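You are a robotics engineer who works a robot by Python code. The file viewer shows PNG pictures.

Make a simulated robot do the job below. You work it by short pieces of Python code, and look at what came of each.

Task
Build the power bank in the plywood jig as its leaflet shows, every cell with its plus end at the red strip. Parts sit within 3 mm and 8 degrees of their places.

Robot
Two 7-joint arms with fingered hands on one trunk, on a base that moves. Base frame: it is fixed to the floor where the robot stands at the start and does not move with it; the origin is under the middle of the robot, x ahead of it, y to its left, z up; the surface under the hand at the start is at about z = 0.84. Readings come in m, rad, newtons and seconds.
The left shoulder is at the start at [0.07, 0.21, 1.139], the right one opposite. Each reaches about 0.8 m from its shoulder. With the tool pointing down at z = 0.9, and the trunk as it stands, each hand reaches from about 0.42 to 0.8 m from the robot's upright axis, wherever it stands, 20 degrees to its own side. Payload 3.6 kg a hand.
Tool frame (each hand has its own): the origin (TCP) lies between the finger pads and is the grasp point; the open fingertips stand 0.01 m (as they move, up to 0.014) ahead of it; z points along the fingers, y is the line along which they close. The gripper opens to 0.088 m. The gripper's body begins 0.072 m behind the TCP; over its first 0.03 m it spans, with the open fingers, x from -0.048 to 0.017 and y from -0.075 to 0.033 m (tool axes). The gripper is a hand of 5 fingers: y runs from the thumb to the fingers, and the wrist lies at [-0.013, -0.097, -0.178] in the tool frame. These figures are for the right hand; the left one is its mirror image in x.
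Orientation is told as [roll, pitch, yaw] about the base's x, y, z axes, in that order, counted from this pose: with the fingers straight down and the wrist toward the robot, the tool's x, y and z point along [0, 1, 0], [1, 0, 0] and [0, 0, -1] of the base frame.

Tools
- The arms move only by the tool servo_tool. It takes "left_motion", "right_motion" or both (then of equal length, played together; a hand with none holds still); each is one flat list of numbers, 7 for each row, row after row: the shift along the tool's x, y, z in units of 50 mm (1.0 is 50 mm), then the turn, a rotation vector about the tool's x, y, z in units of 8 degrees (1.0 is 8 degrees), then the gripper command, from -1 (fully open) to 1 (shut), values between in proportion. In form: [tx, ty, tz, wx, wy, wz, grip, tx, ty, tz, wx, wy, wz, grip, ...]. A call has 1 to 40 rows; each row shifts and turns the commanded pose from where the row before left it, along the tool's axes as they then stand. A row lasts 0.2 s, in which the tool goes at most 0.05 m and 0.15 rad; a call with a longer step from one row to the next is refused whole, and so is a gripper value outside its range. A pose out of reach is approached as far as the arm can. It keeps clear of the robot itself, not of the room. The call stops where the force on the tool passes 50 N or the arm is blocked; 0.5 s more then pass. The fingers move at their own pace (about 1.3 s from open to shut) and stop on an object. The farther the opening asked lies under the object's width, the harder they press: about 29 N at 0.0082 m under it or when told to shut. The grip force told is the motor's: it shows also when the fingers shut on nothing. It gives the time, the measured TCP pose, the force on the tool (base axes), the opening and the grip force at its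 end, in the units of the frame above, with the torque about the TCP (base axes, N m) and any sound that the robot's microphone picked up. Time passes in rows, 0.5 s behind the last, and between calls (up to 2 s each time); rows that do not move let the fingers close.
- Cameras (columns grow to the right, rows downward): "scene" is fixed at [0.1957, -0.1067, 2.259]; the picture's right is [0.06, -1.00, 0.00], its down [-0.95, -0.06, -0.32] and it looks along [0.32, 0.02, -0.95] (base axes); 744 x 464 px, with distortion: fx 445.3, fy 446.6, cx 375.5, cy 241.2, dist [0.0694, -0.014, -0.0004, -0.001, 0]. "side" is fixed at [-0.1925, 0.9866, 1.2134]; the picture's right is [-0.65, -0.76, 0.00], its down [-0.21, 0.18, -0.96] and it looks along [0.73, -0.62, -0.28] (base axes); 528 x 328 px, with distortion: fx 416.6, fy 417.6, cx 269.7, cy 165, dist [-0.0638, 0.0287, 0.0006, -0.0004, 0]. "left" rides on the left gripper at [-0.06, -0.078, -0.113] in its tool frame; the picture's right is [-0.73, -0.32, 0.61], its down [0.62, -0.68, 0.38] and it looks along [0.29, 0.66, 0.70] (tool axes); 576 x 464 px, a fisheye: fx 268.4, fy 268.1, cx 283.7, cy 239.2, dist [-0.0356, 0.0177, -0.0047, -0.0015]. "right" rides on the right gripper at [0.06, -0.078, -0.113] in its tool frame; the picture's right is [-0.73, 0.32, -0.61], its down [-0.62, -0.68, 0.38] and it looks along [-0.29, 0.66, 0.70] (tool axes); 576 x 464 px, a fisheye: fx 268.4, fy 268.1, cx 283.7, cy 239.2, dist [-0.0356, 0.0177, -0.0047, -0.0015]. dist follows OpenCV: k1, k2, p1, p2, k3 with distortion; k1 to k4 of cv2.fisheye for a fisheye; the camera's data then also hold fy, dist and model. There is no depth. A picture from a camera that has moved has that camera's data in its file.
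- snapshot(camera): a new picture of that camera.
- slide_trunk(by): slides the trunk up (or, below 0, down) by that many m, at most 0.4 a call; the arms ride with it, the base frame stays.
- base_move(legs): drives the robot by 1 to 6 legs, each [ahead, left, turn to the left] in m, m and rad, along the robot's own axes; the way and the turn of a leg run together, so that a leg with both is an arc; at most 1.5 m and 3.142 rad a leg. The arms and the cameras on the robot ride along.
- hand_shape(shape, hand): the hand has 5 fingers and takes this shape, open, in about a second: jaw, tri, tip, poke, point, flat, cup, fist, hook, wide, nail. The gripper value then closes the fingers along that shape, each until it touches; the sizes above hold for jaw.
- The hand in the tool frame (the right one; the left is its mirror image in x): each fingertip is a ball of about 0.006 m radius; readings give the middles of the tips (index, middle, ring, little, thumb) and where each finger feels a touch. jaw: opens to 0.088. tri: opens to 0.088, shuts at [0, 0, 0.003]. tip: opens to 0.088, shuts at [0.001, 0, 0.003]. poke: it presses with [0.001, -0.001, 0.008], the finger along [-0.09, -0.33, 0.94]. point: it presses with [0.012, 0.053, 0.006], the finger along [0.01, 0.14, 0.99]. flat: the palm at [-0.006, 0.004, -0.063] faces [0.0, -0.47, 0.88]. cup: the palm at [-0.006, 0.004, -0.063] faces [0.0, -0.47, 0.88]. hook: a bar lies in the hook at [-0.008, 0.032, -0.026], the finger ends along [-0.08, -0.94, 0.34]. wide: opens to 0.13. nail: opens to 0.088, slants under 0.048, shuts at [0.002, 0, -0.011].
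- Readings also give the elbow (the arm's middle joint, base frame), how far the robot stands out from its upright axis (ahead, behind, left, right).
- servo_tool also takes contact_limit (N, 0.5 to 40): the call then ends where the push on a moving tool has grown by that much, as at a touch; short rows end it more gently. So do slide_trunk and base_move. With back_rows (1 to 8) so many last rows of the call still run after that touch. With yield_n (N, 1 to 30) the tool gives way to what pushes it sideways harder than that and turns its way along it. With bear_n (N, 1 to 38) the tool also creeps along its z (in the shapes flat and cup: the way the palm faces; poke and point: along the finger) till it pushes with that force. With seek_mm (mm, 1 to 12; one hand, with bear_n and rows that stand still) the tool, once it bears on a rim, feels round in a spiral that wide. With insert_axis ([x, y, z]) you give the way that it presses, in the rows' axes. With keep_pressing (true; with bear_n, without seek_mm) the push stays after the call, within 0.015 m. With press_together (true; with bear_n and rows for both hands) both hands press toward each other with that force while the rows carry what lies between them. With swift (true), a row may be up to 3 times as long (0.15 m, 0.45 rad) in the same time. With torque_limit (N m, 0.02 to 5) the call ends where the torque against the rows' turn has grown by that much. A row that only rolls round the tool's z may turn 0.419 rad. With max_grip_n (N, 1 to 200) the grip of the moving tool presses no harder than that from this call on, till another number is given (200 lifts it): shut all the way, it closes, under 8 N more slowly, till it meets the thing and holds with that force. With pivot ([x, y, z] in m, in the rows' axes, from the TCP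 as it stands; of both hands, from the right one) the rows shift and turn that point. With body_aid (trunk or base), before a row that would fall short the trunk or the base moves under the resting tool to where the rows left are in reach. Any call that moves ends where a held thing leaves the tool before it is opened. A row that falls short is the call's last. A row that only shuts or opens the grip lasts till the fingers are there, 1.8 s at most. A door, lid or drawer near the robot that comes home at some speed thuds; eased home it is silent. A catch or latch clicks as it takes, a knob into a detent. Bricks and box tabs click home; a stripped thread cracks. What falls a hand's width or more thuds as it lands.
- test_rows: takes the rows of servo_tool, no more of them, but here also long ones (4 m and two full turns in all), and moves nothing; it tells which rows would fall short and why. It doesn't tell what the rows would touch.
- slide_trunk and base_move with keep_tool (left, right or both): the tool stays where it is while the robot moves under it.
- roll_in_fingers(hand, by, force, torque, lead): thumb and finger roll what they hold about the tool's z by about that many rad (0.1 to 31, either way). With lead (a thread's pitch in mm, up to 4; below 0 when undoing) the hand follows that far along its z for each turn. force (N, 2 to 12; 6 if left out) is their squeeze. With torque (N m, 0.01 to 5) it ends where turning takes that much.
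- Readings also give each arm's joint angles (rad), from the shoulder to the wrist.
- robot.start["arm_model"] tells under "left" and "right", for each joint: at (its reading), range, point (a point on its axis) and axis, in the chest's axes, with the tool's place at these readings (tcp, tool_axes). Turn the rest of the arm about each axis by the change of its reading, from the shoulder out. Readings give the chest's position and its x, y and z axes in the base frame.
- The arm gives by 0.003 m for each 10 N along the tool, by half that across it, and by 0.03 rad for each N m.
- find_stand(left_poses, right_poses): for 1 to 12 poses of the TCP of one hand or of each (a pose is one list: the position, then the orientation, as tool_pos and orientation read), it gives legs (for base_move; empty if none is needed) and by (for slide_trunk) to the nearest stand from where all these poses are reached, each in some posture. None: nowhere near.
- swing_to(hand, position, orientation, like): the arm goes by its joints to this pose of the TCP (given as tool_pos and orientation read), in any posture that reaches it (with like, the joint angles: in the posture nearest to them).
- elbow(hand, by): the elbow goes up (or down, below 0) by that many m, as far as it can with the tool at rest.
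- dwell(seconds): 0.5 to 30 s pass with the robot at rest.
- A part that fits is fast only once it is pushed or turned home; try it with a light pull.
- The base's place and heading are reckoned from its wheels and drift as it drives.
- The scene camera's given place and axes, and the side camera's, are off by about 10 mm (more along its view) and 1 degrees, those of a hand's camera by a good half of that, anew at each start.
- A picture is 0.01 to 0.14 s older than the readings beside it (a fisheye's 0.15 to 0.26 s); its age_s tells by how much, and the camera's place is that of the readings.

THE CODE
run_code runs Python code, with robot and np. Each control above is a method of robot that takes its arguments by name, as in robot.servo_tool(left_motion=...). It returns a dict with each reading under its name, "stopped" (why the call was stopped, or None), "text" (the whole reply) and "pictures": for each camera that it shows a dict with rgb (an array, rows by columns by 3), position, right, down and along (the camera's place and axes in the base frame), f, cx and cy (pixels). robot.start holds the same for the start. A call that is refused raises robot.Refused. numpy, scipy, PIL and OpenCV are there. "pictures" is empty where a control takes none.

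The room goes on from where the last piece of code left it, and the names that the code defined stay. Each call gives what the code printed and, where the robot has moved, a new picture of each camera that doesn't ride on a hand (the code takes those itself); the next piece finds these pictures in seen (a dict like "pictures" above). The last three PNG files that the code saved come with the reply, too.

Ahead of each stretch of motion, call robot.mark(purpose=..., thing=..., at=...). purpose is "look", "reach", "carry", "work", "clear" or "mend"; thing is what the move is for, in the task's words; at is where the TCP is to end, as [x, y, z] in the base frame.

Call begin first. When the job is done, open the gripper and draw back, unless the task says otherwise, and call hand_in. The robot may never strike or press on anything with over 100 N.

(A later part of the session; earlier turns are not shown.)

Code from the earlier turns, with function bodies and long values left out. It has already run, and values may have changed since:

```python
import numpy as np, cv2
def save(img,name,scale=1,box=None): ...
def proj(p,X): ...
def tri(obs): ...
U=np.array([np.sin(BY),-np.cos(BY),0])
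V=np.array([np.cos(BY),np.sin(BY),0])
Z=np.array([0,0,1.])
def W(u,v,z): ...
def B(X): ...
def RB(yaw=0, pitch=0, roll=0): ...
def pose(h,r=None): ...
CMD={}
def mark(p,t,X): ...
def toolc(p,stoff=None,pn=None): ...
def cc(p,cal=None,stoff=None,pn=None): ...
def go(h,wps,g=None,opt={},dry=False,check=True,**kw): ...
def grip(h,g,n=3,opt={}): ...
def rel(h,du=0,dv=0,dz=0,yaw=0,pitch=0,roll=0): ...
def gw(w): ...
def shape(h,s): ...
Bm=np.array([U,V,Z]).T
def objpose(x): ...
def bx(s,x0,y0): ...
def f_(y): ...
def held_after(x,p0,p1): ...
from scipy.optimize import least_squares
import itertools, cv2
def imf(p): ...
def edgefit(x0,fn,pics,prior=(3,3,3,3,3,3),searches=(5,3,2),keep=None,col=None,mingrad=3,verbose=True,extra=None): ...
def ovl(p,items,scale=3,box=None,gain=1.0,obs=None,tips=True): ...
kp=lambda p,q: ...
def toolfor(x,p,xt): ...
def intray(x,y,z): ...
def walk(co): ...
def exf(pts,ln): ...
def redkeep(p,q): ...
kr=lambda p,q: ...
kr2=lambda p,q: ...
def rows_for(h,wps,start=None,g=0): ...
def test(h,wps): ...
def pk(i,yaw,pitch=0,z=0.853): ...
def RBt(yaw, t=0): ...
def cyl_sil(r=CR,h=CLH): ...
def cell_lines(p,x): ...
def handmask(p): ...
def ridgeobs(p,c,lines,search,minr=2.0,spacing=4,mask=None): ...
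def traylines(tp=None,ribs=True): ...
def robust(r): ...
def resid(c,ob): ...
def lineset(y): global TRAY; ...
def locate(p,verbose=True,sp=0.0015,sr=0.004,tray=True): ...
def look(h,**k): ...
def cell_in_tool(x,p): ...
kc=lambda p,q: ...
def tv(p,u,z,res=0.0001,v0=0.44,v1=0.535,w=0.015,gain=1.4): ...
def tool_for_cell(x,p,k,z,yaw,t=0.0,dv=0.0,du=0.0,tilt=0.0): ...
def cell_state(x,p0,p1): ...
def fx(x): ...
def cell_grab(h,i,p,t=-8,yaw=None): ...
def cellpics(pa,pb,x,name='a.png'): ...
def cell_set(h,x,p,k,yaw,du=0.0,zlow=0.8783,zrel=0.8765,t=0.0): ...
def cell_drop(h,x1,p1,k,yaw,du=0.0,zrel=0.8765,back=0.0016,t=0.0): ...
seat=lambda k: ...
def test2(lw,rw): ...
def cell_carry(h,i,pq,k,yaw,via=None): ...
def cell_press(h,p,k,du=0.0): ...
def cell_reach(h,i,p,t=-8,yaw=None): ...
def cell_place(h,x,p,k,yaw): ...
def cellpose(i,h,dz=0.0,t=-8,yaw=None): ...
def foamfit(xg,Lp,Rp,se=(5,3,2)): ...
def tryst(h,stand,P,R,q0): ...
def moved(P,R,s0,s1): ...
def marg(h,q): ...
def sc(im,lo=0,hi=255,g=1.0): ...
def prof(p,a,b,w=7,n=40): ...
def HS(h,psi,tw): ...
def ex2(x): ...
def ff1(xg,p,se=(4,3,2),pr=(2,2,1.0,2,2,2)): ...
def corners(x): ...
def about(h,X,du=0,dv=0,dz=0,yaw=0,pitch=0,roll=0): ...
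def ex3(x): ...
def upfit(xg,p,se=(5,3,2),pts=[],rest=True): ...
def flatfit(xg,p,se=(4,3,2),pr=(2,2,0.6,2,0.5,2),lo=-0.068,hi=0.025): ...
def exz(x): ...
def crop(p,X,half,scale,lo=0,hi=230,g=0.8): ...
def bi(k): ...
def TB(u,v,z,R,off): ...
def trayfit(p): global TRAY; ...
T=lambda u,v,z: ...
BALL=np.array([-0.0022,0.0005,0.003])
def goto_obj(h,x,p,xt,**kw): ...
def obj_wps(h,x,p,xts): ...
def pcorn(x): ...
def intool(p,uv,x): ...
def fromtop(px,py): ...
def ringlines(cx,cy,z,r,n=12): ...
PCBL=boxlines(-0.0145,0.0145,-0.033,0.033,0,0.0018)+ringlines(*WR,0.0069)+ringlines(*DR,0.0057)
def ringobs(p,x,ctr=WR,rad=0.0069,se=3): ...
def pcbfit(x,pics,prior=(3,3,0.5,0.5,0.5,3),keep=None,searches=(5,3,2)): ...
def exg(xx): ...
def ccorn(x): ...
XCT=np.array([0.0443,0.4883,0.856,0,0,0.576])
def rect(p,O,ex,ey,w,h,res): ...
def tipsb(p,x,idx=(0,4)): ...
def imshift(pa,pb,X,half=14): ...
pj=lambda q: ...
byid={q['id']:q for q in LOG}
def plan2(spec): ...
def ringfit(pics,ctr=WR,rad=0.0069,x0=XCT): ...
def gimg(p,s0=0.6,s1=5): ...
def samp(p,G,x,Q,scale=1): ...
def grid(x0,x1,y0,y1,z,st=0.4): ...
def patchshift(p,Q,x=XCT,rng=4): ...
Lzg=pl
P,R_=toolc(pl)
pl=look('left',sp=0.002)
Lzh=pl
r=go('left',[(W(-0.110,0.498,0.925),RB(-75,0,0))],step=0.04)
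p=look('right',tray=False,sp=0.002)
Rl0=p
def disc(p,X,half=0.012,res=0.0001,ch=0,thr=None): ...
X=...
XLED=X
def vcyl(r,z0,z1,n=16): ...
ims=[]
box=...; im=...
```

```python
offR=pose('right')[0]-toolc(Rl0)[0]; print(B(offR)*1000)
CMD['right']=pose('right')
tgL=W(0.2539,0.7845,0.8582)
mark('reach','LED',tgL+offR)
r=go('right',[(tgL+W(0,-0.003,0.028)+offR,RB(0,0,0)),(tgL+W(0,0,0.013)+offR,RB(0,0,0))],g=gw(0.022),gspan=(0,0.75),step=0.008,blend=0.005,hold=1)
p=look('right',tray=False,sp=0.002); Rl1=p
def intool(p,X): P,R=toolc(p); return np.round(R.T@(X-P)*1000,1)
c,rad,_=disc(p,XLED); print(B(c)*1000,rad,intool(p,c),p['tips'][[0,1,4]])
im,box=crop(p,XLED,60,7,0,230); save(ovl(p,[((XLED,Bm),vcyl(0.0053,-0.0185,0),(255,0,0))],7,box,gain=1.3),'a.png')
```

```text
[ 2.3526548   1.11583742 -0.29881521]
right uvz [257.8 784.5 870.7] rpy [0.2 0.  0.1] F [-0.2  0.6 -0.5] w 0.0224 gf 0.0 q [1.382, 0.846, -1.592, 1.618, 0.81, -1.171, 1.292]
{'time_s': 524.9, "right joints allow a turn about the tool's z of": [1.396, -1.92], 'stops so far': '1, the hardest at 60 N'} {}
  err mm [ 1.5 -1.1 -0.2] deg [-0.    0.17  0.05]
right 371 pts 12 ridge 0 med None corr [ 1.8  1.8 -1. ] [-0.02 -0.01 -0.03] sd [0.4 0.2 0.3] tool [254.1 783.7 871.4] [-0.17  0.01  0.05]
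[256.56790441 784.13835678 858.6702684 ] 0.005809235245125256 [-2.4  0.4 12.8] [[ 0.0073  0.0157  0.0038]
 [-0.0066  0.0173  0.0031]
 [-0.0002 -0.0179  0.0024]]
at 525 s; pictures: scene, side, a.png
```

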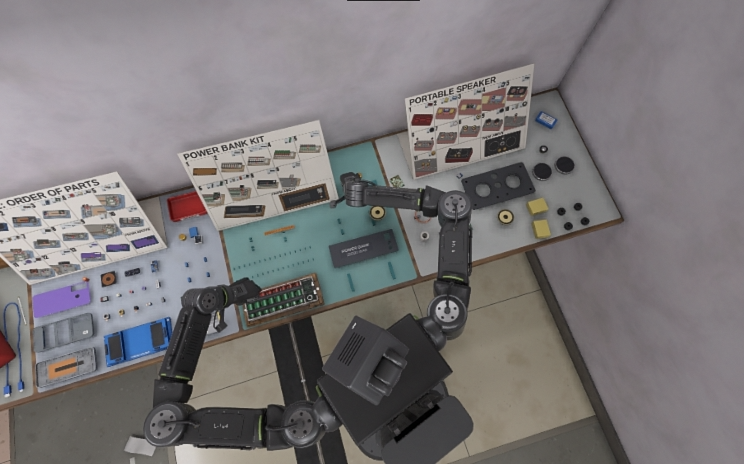

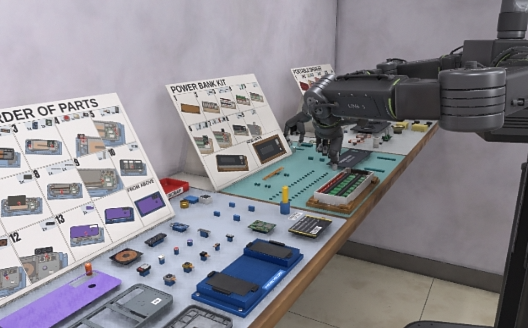

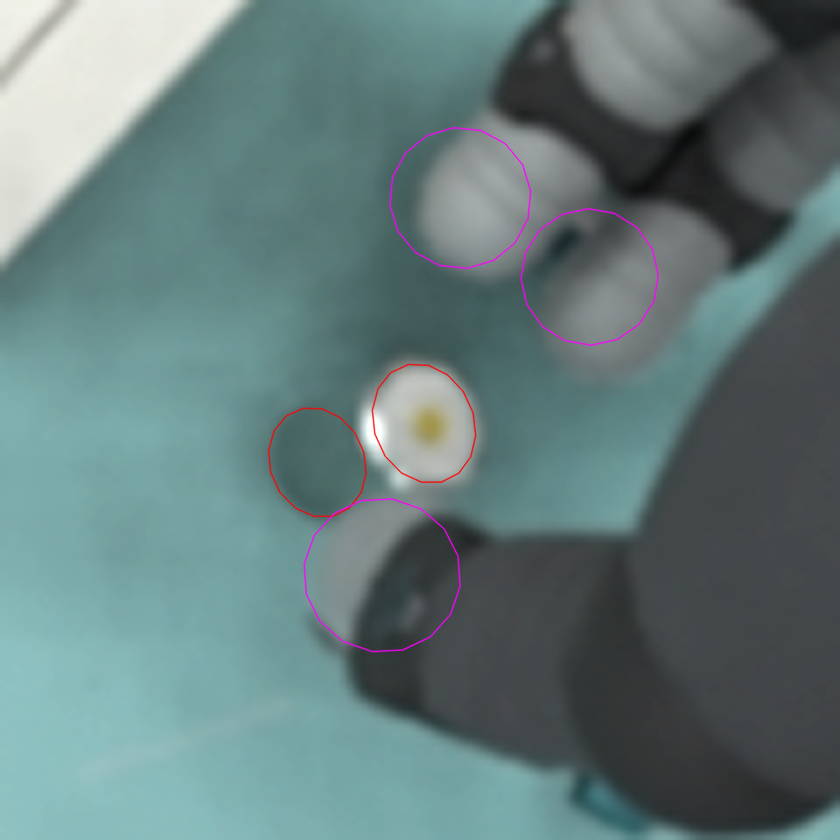

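```python
r=go('right',[rel('right',0,0.0005,-0.0135)],step=0.006)
p=look('right',tray=False,sp=0.002); Rl2=p; print(intool(p,XLED))
it=intool(p,XLED)
if abs(it[0]+2.4)<2 and abs(it[1]-0.5)<2.5 and -2.5<it[2]<1:
    r=grip('right',1,1,dict(max_grip_n=2.5))
    p=look('right',tray=False,sp=0.002); Rl3=p
im,box=crop(p,XLED,60,7,0,230); save(ovl(p,[((XLED,Bm),vcyl(0.0053,-0.0185,0),(255,0,0))],7,box,gain=1.3),'a.png')
```

```text
right uvz [255.4 785.2 858.2] rpy [0.2 0.  0.1] F [-0.9 -0.4  0.8] w 0.0224 gf 0.1 q [1.356, 0.836, -1.595, 1.599, 0.787, -1.15, 1.302]
{'time_s': 526.2, "right joints allow a turn about the tool's z of": [1.396, -1.92], 'stops so far': '1, the hardest at 60 N'} {}
  err mm [-0.9 -0.9  0.8] deg [-0.    0.17  0.11]
right 372 pts 11 ridge 0 med None corr [0.6 2.  0.5] [-0.04  0.03  0.  ] sd [0.4 0.2 0.3] tool [253.1 784.6 858.6] [-0.11  0.1   0.09]
[-3.7  0.2 -0. ]
right uvz [255.4 785.1 858.1] rpy [0.2 0.  0.1] F [ 0.6  0.2 -1.1] w 0.006 gf 2.9 q [1.356, 0.836, -1.595, 1.599, 0.787, -1.15, 1.304]
{'time_s': 527.7, "right joints allow a turn about the tool's z of": [1.396, -1.92], 'stops so far': '1, the hardest at 60 N'} {'left_mean force': [0.08, -0.06, 0.07], 'right_mean force': [-0.13, -0.01, 0.3], 'right_touch': [[0.0042, 0.0043, 0.0028], [-0.0052, 0.0055, 0.004], None, None, [-0.0002, -0.0056, 0.0019]]}
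  tips [[0.0073, 0.0067, 0.0029], [-0.0066, 0.0085, 0.0041], [-0.021, -0.0056, -0.0494], [-0.0305, -0.0066, -0.0535], [0.0012, -0.0106, 0.0021]]
right 373 pts 11 ridge 0 med None corr [ 0.4  1.9 -0.4] [-0.04  0.04 -0.01] sd [0.4 0.2 0.3] tool [253.2 784.3 857.7] [-0.13  0.13  0.1 ]
at 528 s; pictures: scene, side, a.png
```

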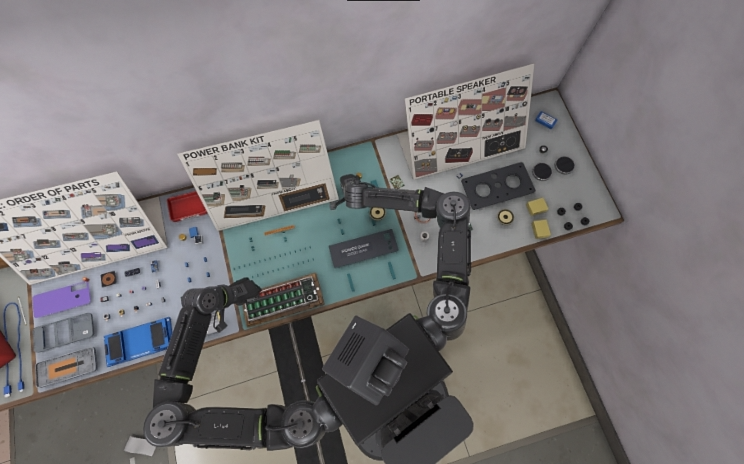

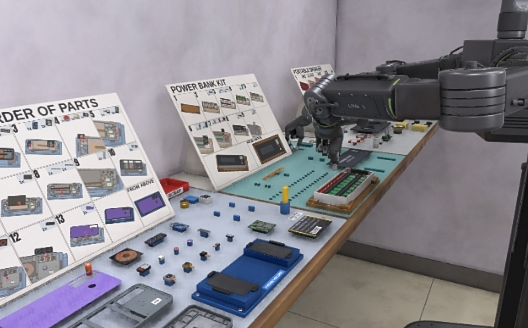

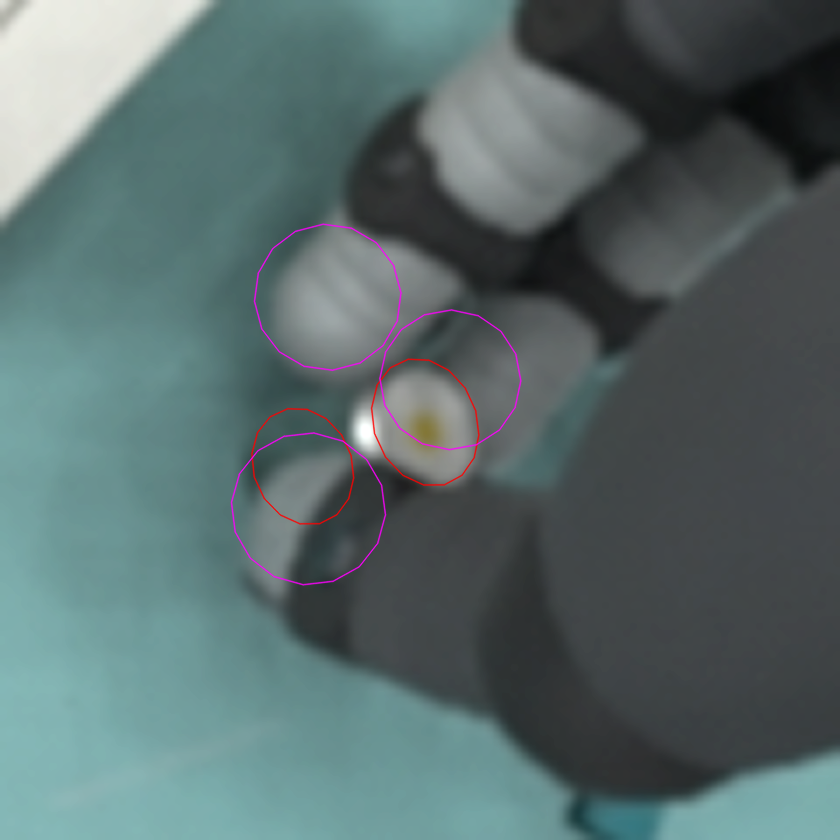

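```python
CMD['right']=pose('right')
offJ=W(0.0017,0.0045,0)
hv=(W(0.0446,0.4623,0.897)+offJ,RB(88,0,0))
mark('carry','LED',W(0.0446,0.4623,0.876)+offJ)
r=go('right',[rel('right',0,0,0.030),(W(0.200,0.690,0.915),RB(25,0,0)),(W(0.055,0.478,0.912)+offJ,RB(86,0,0)),hv],step=0.035,blend=0.02,hold=1)
p=look('right',sp=0.002); Rl4=p
pl=look('left',sp=0.002); Ll4=pl
print(imshift(Rl3,Rl4,XLED,10))
xl=np.r_[B(XLED)-[0,0,0],0,0,0]
xg=held_after(xl,Rl3,p); print(fx(xg))
LEDL=vcyl(0.0053,-0.018,0)
im,box=crop(p,objpose(xg)[0]-0.015*Z,65,7,0,200); print(box); save(ovl(p,[(objpose(xg),LEDL,(255,0,0)),(objpose(XCT),PCBL,(0,255,0))],7,box,gain=1.5,tips=False),'a.png')
im,box=crop(pl,objpose(xg)[0]-0.015*Z,45,10,0,200); print(box); save(im,'b.png'); save(ovl(pl,[(objpose(xg),LEDL,(255,0,0)),(objpose(XCT),PCBL,(0,255,0))],10,box,gain=1.5,tips=False),'c.png')
```

```text
right uvz [ 46.8 467.5 895.1] rpy [ 0.2  0.2 87.7] F [ 0.2  0.6 -0.1] w 0.0052 gf 2.6 q [1.445, 0.534, -1.674, 2.152, 1.07, -0.922, 0.552]
{'time_s': 532.2, "right joints allow a turn about the tool's z of": [2.443, -2.443], 'stops so far': '1, the hardest at 60 N'} {'right_touch': [[0.0033, 0.0025, 0.0033], [-0.0051, 0.0051, 0.0037], None, None, [0.0003, -0.0059, 0.0025]]}
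  err mm [ 0.5  0.7 -1.9] deg [-0.18 -0.22 -0.28]
right 374 pts 1 ridge 72 med 0.1 corr [-1.5 -1.6 -1.7] [0.01 0.04 0.16] sd [0.2 0.4 0.8] tool [ 43.4 464.1 894.2] [87.65  0.28  0.25]
left 375 pts 21 ridge 105 med 0.19 corr [ 0.2 -1.2  0.2] [0.2  0.02 0.32] sd [0.1 0.1 0.4] tool [-112.8  496.1  926.9] [-75.25   0.22   0.35]
[-2.21 -0.36  0.73]
[ 43.1 467.6 895.1  -0.1   0.1  87.8]
(np.int64(194), np.int64(235), np.int64(324), np.int64(365))
(np.int64(270), np.int64(100), np.int64(360), np.int64(190))
at 532 s; pictures: scene, side, a.png, b.png, c.png
```

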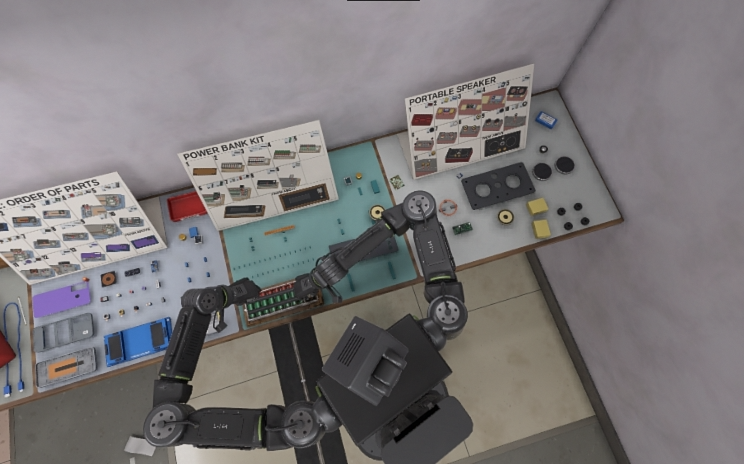

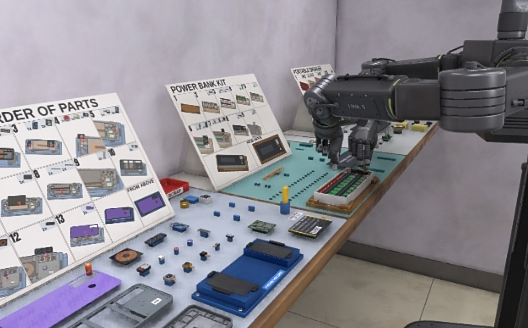

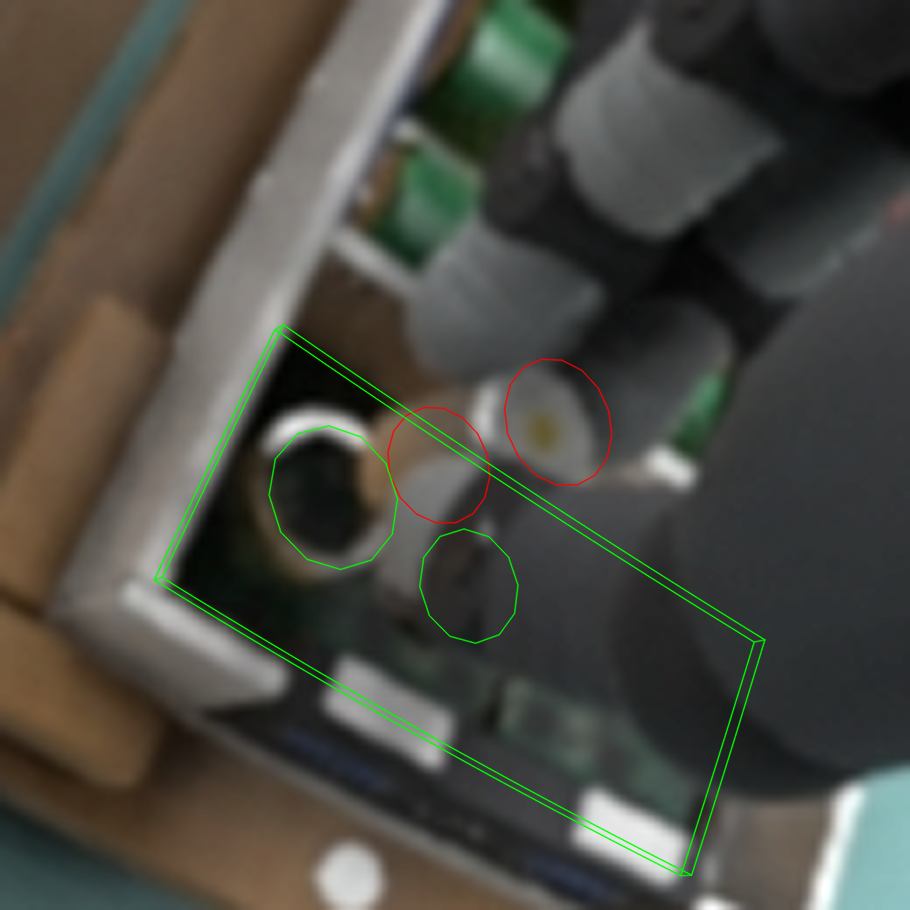

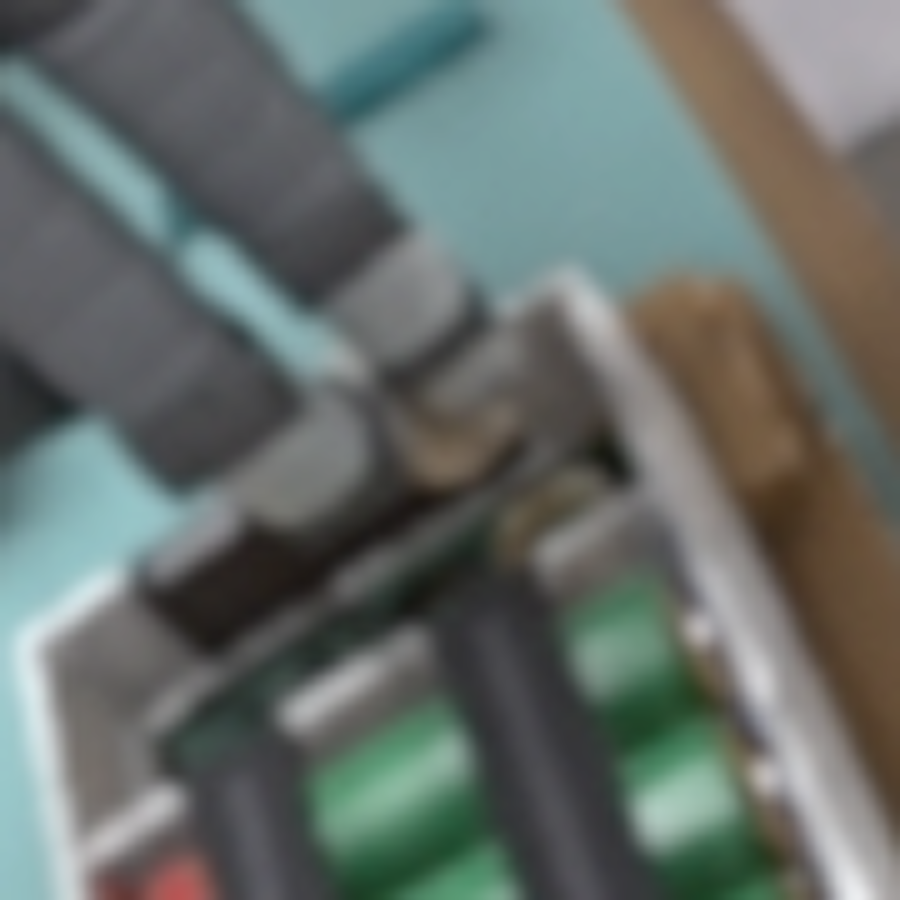

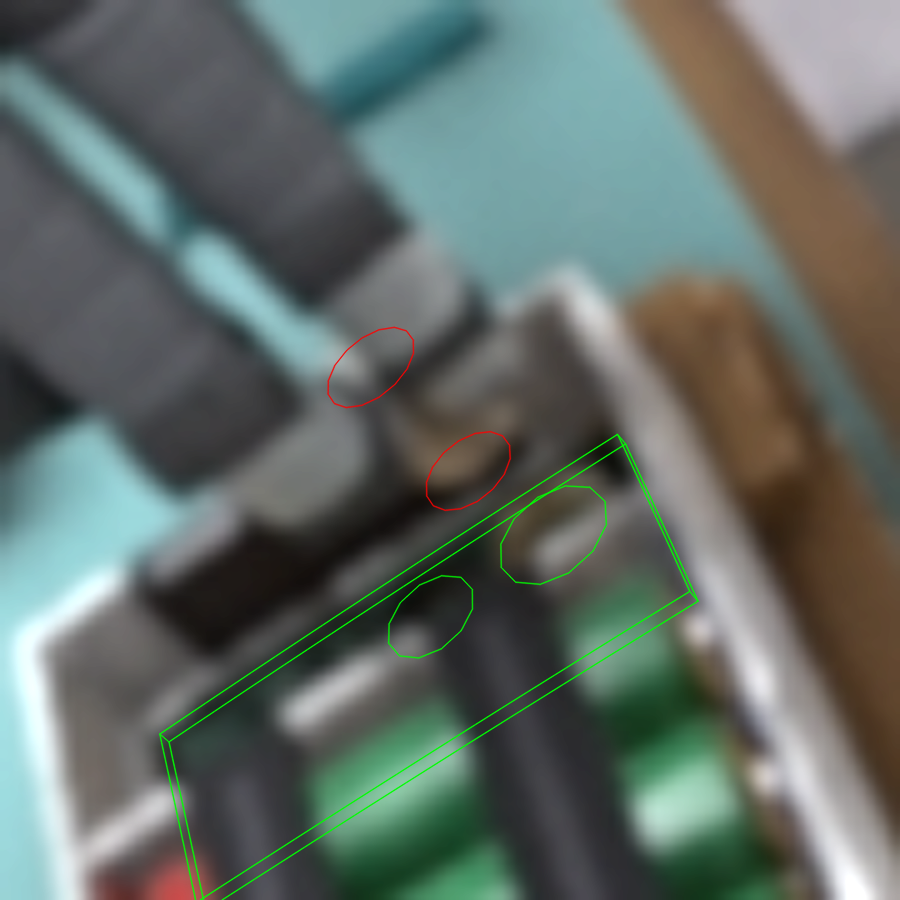

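```python
def vcyl_sil(r,z0,z1,n=10):
    def fn(c):
        d=np.hypot(c[0],c[1]); a0=np.arctan2(c[1],c[0]); h=np.arccos(min(r/d,1)); E=[]
        pt=lambda a,z:np.array([r*np.cos(a),r*np.sin(a),z])
        for s in (-1,1): E.append((pt(a0+s*h,z0),pt(a0+s*h,z1)))
        A=np.linspace(a0-h,a0+h,n+1); E+=[(pt(A[k],z0),pt(A[k+1],z0)) for k in range(n)]
        A=np.linspace(a0+h,a0-h+2*np.pi,n+1); E+=[(pt(A[k],z1),pt(A[k+1],z1)) for k in range(n)]
        return E
    return fn
im,box=crop(Rl4,objpose(xg)[0]-0.012*Z,36,13,0,110,0.7); print(box); save(im,'a.png'); boxR=box
im,box=crop(Ll4,objpose(xg)[0]-0.012*Z,24,19,20,150,0.8); print(box); save(im,'b.png'); boxL=box
x=ringfit([Rl4,Lzh],rad=0.0073)
x=ringfit([Rl4,Lzg],rad=0.0073)
```

```text
(np.int64(226), np.int64(263), np.int64(298), np.int64(335))
(np.int64(289), np.int64(119), np.int64(337), np.int64(167))
[20, 24] [ 44.59 465.32 861.84] 1.05
[20, 24] [ 44.57 465.37 861.78] 1.0
at 532 s; pictures: a.png, b.png
```

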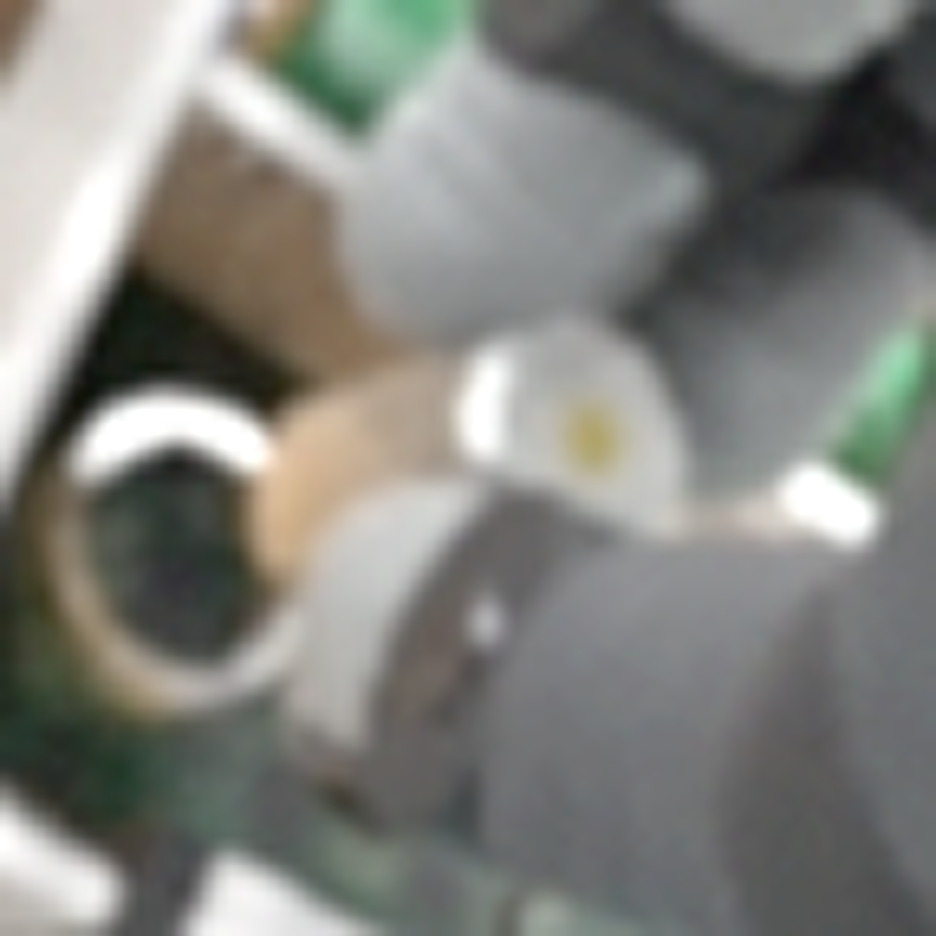

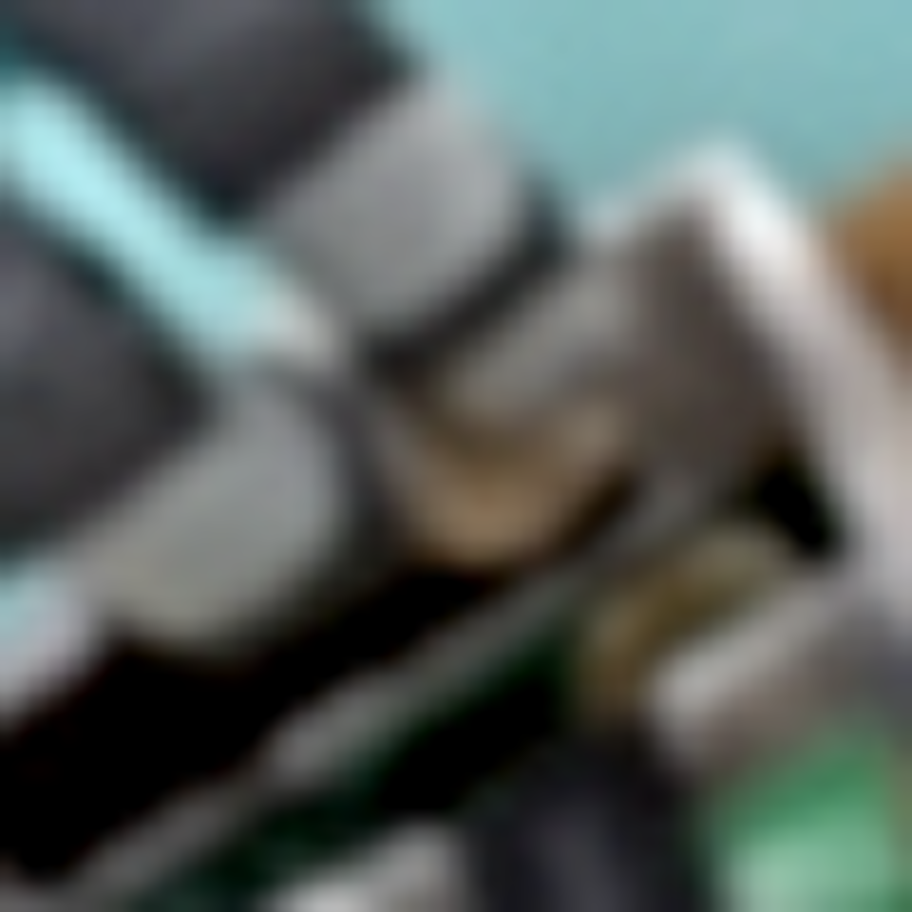

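```python
def silres(p,x,fn,uv,C=None):
    C=C or cc(p); O,R=objpose(x); E=fn(R.T@(C['position']-O)); best=None
    A=proj(C,O+np.array([e[0] for e in E])@R.T); Bq=proj(C,O+np.array([e[1] for e in E])@R.T)
    d=Bq-A; t=np.clip(np.sum((uv-A)*d,1)/np.sum(d*d,1),0,1); Q=A+t[:,None]*d; k=np.argmin(np.linalg.norm(uv-Q,axis=1))
    cen=np.vstack([A,Bq]).mean(0); return np.linalg.norm(uv-Q[k])*np.sign((uv-Q[k])@(Q[k]-cen))
def silfit(x0,fn,sil,pts=[],prior=(3,3,2,6,6,0.01)):
    x0=np.array(x0,float); pr=np.array(prior,float)*np.array([1e-3]*3+[1]*3); Cs={p['id']:cc(p) for p,_ in sil}
    def f(y):
        xx=x0+y*pr
        return np.array([silres(p,xx,fn,uv,Cs[p['id']])/0.4 for p,uv in sil]+list(exf(pts,[])(xx))+list(y))
    s=least_squares(f,np.zeros(6),diff_step=None,x_scale=1.0,loss='soft_l1',f_scale=1.5); x=x0+s.x*pr
    sd=np.sqrt(np.diag(np.linalg.pinv(s.jac.T@s.jac)))*np.array(prior)
    print('fit',fx(x),'sd',np.round(sd,2),'res',np.round(s.fun[:-6],1)); return x
bR=bx(13,226,263); bL=bx(19,289,119)
LEDF=vcyl_sil(0.0052,-0.0175,0,14)
sil=[(Rl4,bR(*q)) for q in [(246,510),(258,565),(268,428),(300,398),(360,375),(420,357),(570,318),(650,365),(688,470)]]+[(Ll4,bL(*q)) for q in [(480,570),(425,545),(560,520),(615,470),(275,300)]]
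x0=xg.copy(); x0[3:]=0
XL4=silfit(x0,LEDF,sil,[(Rl4,bR(592,438),np.array([0,0,0.0012]))])
O,R_=objpose(XL4); print('bottom',B(O+R_@np.array([0,0,-0.0175]))*1000)
save(np.hstack([ovl(Rl4,[(objpose(XL4),vcyl(0.0052,-0.0175,0),(255,0,0))],10,boxR,gain=2.2,tips=False),ovl(Ll4,[(objpose(XL4),vcyl(0.0052,-0.0175,0),(255,0,0))],15,boxL,gain=1.6,tips=False)]),'a.png')
```

```text
fit [ 45.5 465.8 895.8  -4.3   0.2   0. ] sd [0.3  0.34 0.35 1.42 1.65 0.01] res [ 1.6  3.1  0.1  0.2  0.8  0.7  0.5  0.8  2.6  4.7  6.7 -1.  -0.2  1.2  1.4 -0.7]
bottom [ 45.38700016 464.51173593 878.3657954 ]
at 532 s; pictures: a.png
```

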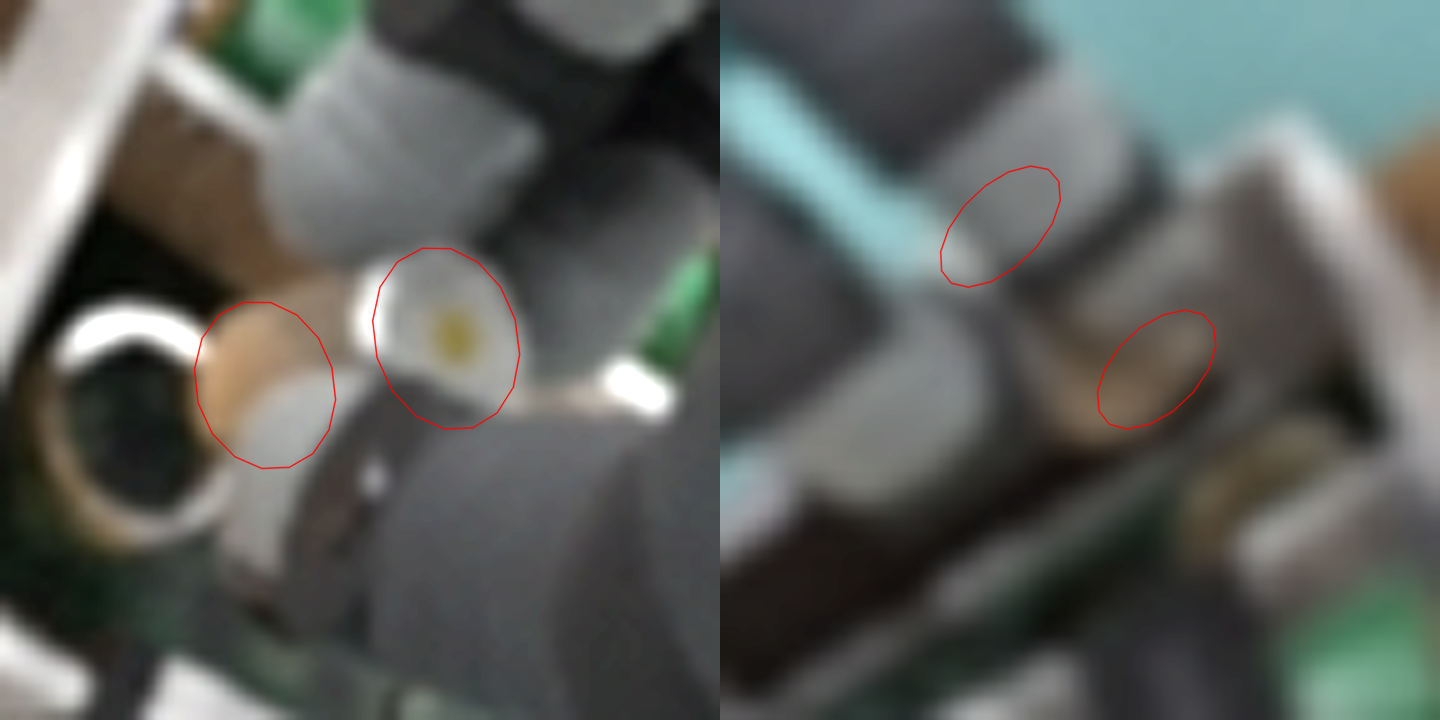

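```python
for rr_,LL in ((0.0055,0.0185),(0.0057,0.0185),(0.0055,0.0195),(0.0057,0.020)):
    F_=vcyl_sil(rr_,-LL,0,14)
    x=silfit(x0,F_,sil,[(Rl4,bR(592,438),np.array([0,0,0.0012]))])
    O,R_=objpose(x); print(rr_,LL,'bottom',np.round(B(O+R_@np.array([0,0,-LL]))*1000,1))
    if LL==0.0185 and rr_==0.0057: XL4=x
save(np.hstack([ovl(Rl4,[(objpose(XL4),vcyl(0.0057,-0.0185,0),(255,0,0))],10,boxR,gain=2.2,tips=False),ovl(Ll4,[(objpose(XL4),vcyl(0.0057,-0.0185,0),(255,0,0))],15,boxL,gain=1.6,tips=False)]),'a.png')
```

```text
fit [ 46.  465.5 896.3  -1.3   2.    0. ] sd [0.29 0.3  0.4  0.97 1.09 0.01] res [ 0.4  1.4  0.1  0.6  0.8  0.4 -0.1 -0.1  1.2  2.6  5.  -2.2 -1.2 -0.4  0.5 -0.1]
0.0055 0.0185 bottom [ 45.3 465.1 877.8]
fit [ 46.  465.6 896.1  -0.5   2.4  -0. ] sd [0.3  0.29 0.4  0.9  1.12 0.01] res [ 0.2  0.9  0.2  0.6  0.7  0.2 -0.4 -0.4  0.6  1.4  3.8 -2.9 -1.7 -0.6  0.1  0.5]
0.0057 0.0185 bottom [ 45.2 465.4 877.6]
fit [ 46.5 465.  897.    0.6   3.8   0. ] sd [0.39 0.35 0.57 0.86 0.98 0.01] res [ 0.1  1.2  0.1  0.6  0.8  0.4 -0.3 -0.5  0.8  2.2  4.8 -2.6 -1.7 -1.3 -0.1  0.1]
0.0055 0.0195 bottom [ 45.1 465.2 877.6]
fit [ 47.2 464.5 897.9   2.4   5.5  -0. ] sd [0.29 0.26 0.39 0.78 0.98 0.01] res [ 0.   0.7  0.3  0.7  0.6 -0.  -0.6 -0.9  0.   2.3  4.2 -1.5 -1.  -1.  -0.9  0.8]
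0.0057 0.02 bottom [ 45.3 465.3 878. ]
at 532 s; pictures: a.png
```

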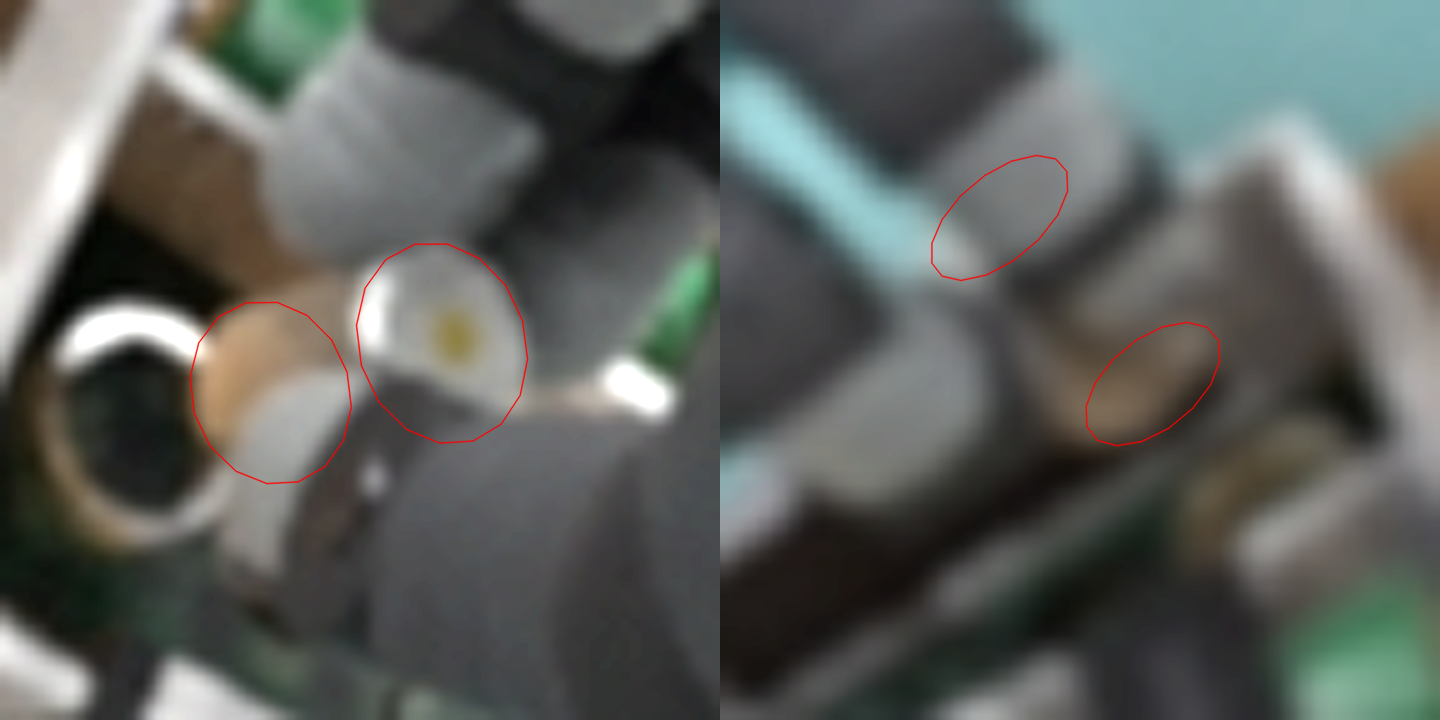

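```python
CMD['right']=pose('right')
r=go('right',[rel('right',-0.0006,-0.0003,-0.0125)],step=0.006,hold=1)
p=look('right',sp=0.002); Rl5=p
print(imshift(Rl4,Rl5,objpose(XL4)[0],8))
xg=held_after(XL4,Rl4,p); O,R_=objpose(xg); print('bottom',np.round(B(O+R_@np.array([0,0,-0.0185]))*1000,1))
RINGW=W(0.04458,0.46535,0.8618)
im,box=crop(p,O-0.012*Z,36,13,0,110,0.7); print(box); save(im,'a.png')
save(ovl(p,[(objpose(xg),vcyl(0.0057,-0.0185,0),(255,0,0)),((RINGW,Bm),ringlines(0,0,0,0.0061,24)+ringlines(0,0,0,0.0085,24),(0,255,0))],13,box,gain=2.2,tips=False),'b.png')
```

```text
right uvz [ 46.5 467.8 883.1] rpy [ 0.2  0.2 87.8] F [ 1.1  0.3 -0.2] w 0.0052 gf 2.5 q [1.417, 0.532, -1.688, 2.143, 1.031, -0.909, 0.553]
{'time_s': 533.4, "right joints allow a turn about the tool's z of": [2.443, -2.443], 'stops so far': '1, the hardest at 60 N'} {'right_touch': [[0.0037, 0.0033, 0.0022], [-0.005, 0.0054, 0.0045], None, None, [-0.0002, -0.0061, 0.0028]]}
  err mm [0.3 0.6 0.5] deg [-0.   -0.    0.11]
right 376 pts 1 ridge 64 med 0.1 corr [-0.8 -1.1 -1.3] [0.03 0.01 0.07] sd [0.2 0.4 0.8] tool [ 44.5 463.9 882.8] [87.62  0.33  0.2 ]
[0.11 0.04 0.99]
bottom [ 46.3 465.2 866.2]
(np.int64(222), np.int64(265), np.int64(294), np.int64(337))
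at 533 s; pictures: scene, side, a.png, b.png
```

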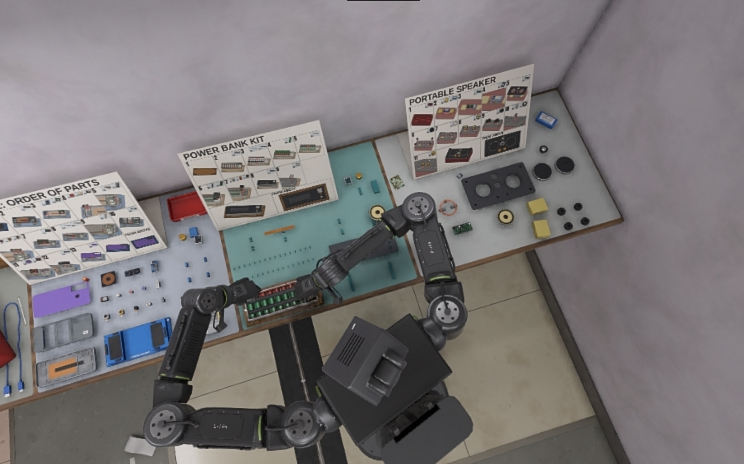

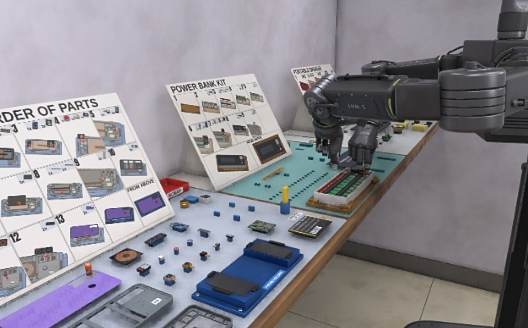

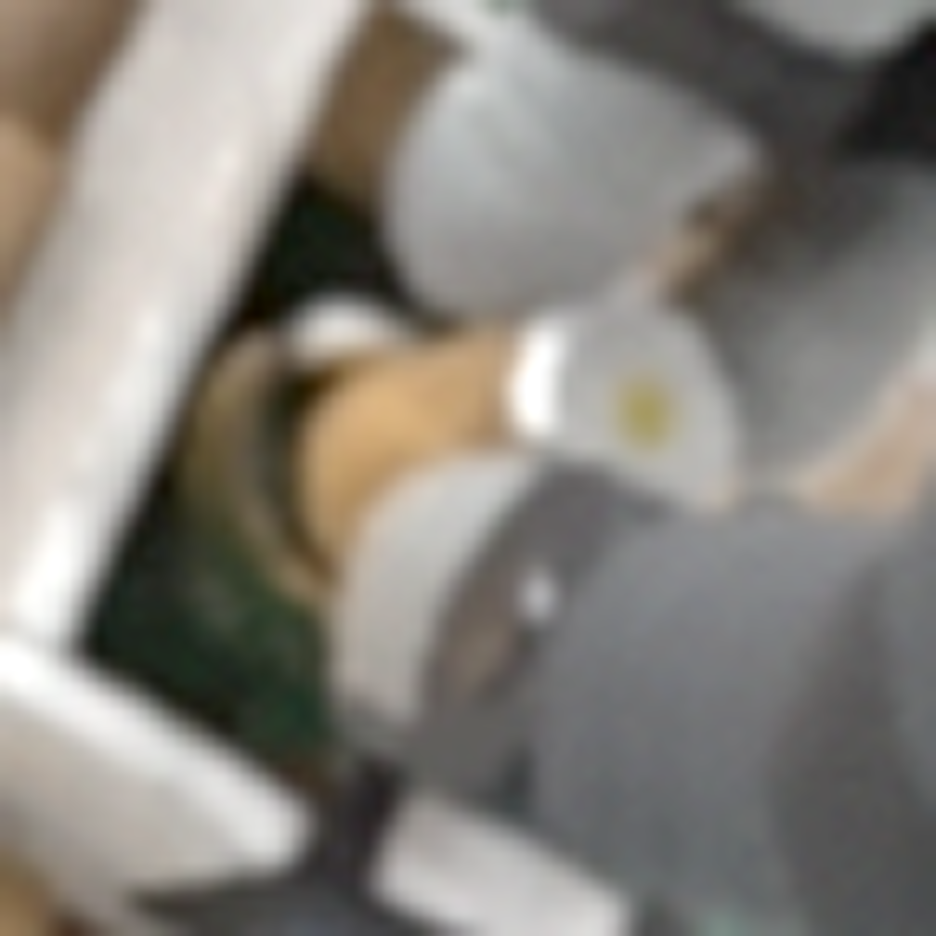

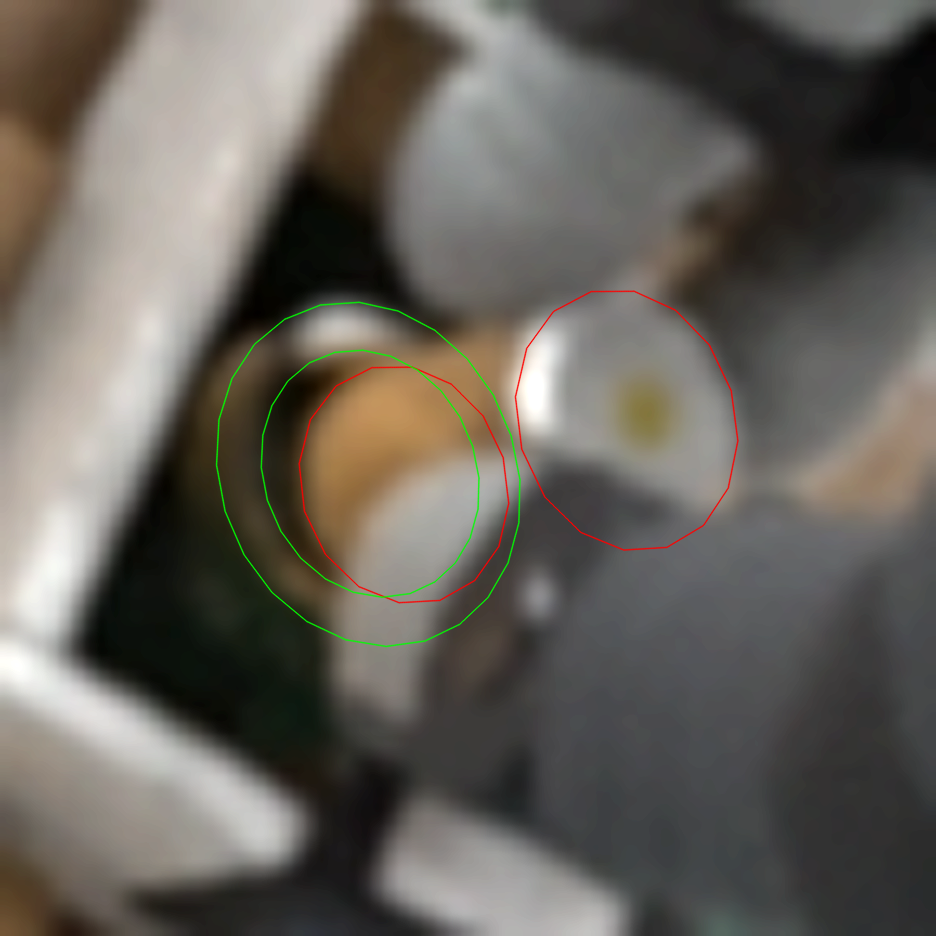

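```python
def ledlook(xref,pref,ring=RINGW,L=0.0185,r_=0.0057,h='right',rin=0.0061,rout=0.0085,hi=110):
    p=look(h,sp=0.002)
    print('slip px',imshift(pref,p,objpose(xref)[0],8))
    xg=held_after(xref,pref,p); O,R_=objpose(xg); bt=O+R_@np.array([0,0,-L]); print('bottom',np.round(B(bt)*1000,1),'rel',np.round(B(bt-ring)*1000,1))
    im,box=crop(p,O-0.012*Z,36,13,0,hi,0.7); save(im,'a.png')
    save(ovl(p,[(objpose(xg),vcyl(r_,-L,0),(255,0,0)),((ring,Bm),ringlines(0,0,0,rin,24)+ringlines(0,0,0,rout,24),(0,255,0))],13,box,gain=2.2,tips=False),'b.png')
    return p,B(bt-ring)
r=go('right',[rel('right',-0.0017,0.0001,-0.0028)],step=0.002,hold=1)
Rl6,d=ledlook(XL4,Rl4)
```

```text
right uvz [ 44.2 467.  879.1] rpy [ 0.2  0.5 87.8] F [-0.4  0.6 -0.1] w 0.0052 gf 2.1 q [1.41, 0.524, -1.691, 2.135, 1.025, -0.908, 0.555]
{'time_s': 534.1, "right joints allow a turn about the tool's z of": [2.443, -2.443], 'stops so far': '1, the hardest at 60 N'} {'right_touch': [[0.0039, 0.0032, 0.0034], [-0.0044, 0.0048, 0.0046], None, None, [0.0005, -0.0062, 0.0032]]}
  err mm [-0.3 -0.2 -0.7] deg [-0.07 -0.23  0.06]
no matches
right 377 pts 0 ridge 61 med 0.08 corr [-1.5 -2.5 -2.3] [-0.08 -0.01  0.12] sd [0.3 0.5 0.9] tool [ 43.3 462.9 879.6] [87.61  0.4   0.28]
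slip px [0.11 0.01 0.99]
bottom [ 45.1 464.3 863.1] rel [ 0.5 -1.1  1.3]
at 534 s; pictures: scene, side, a.png, b.png
```

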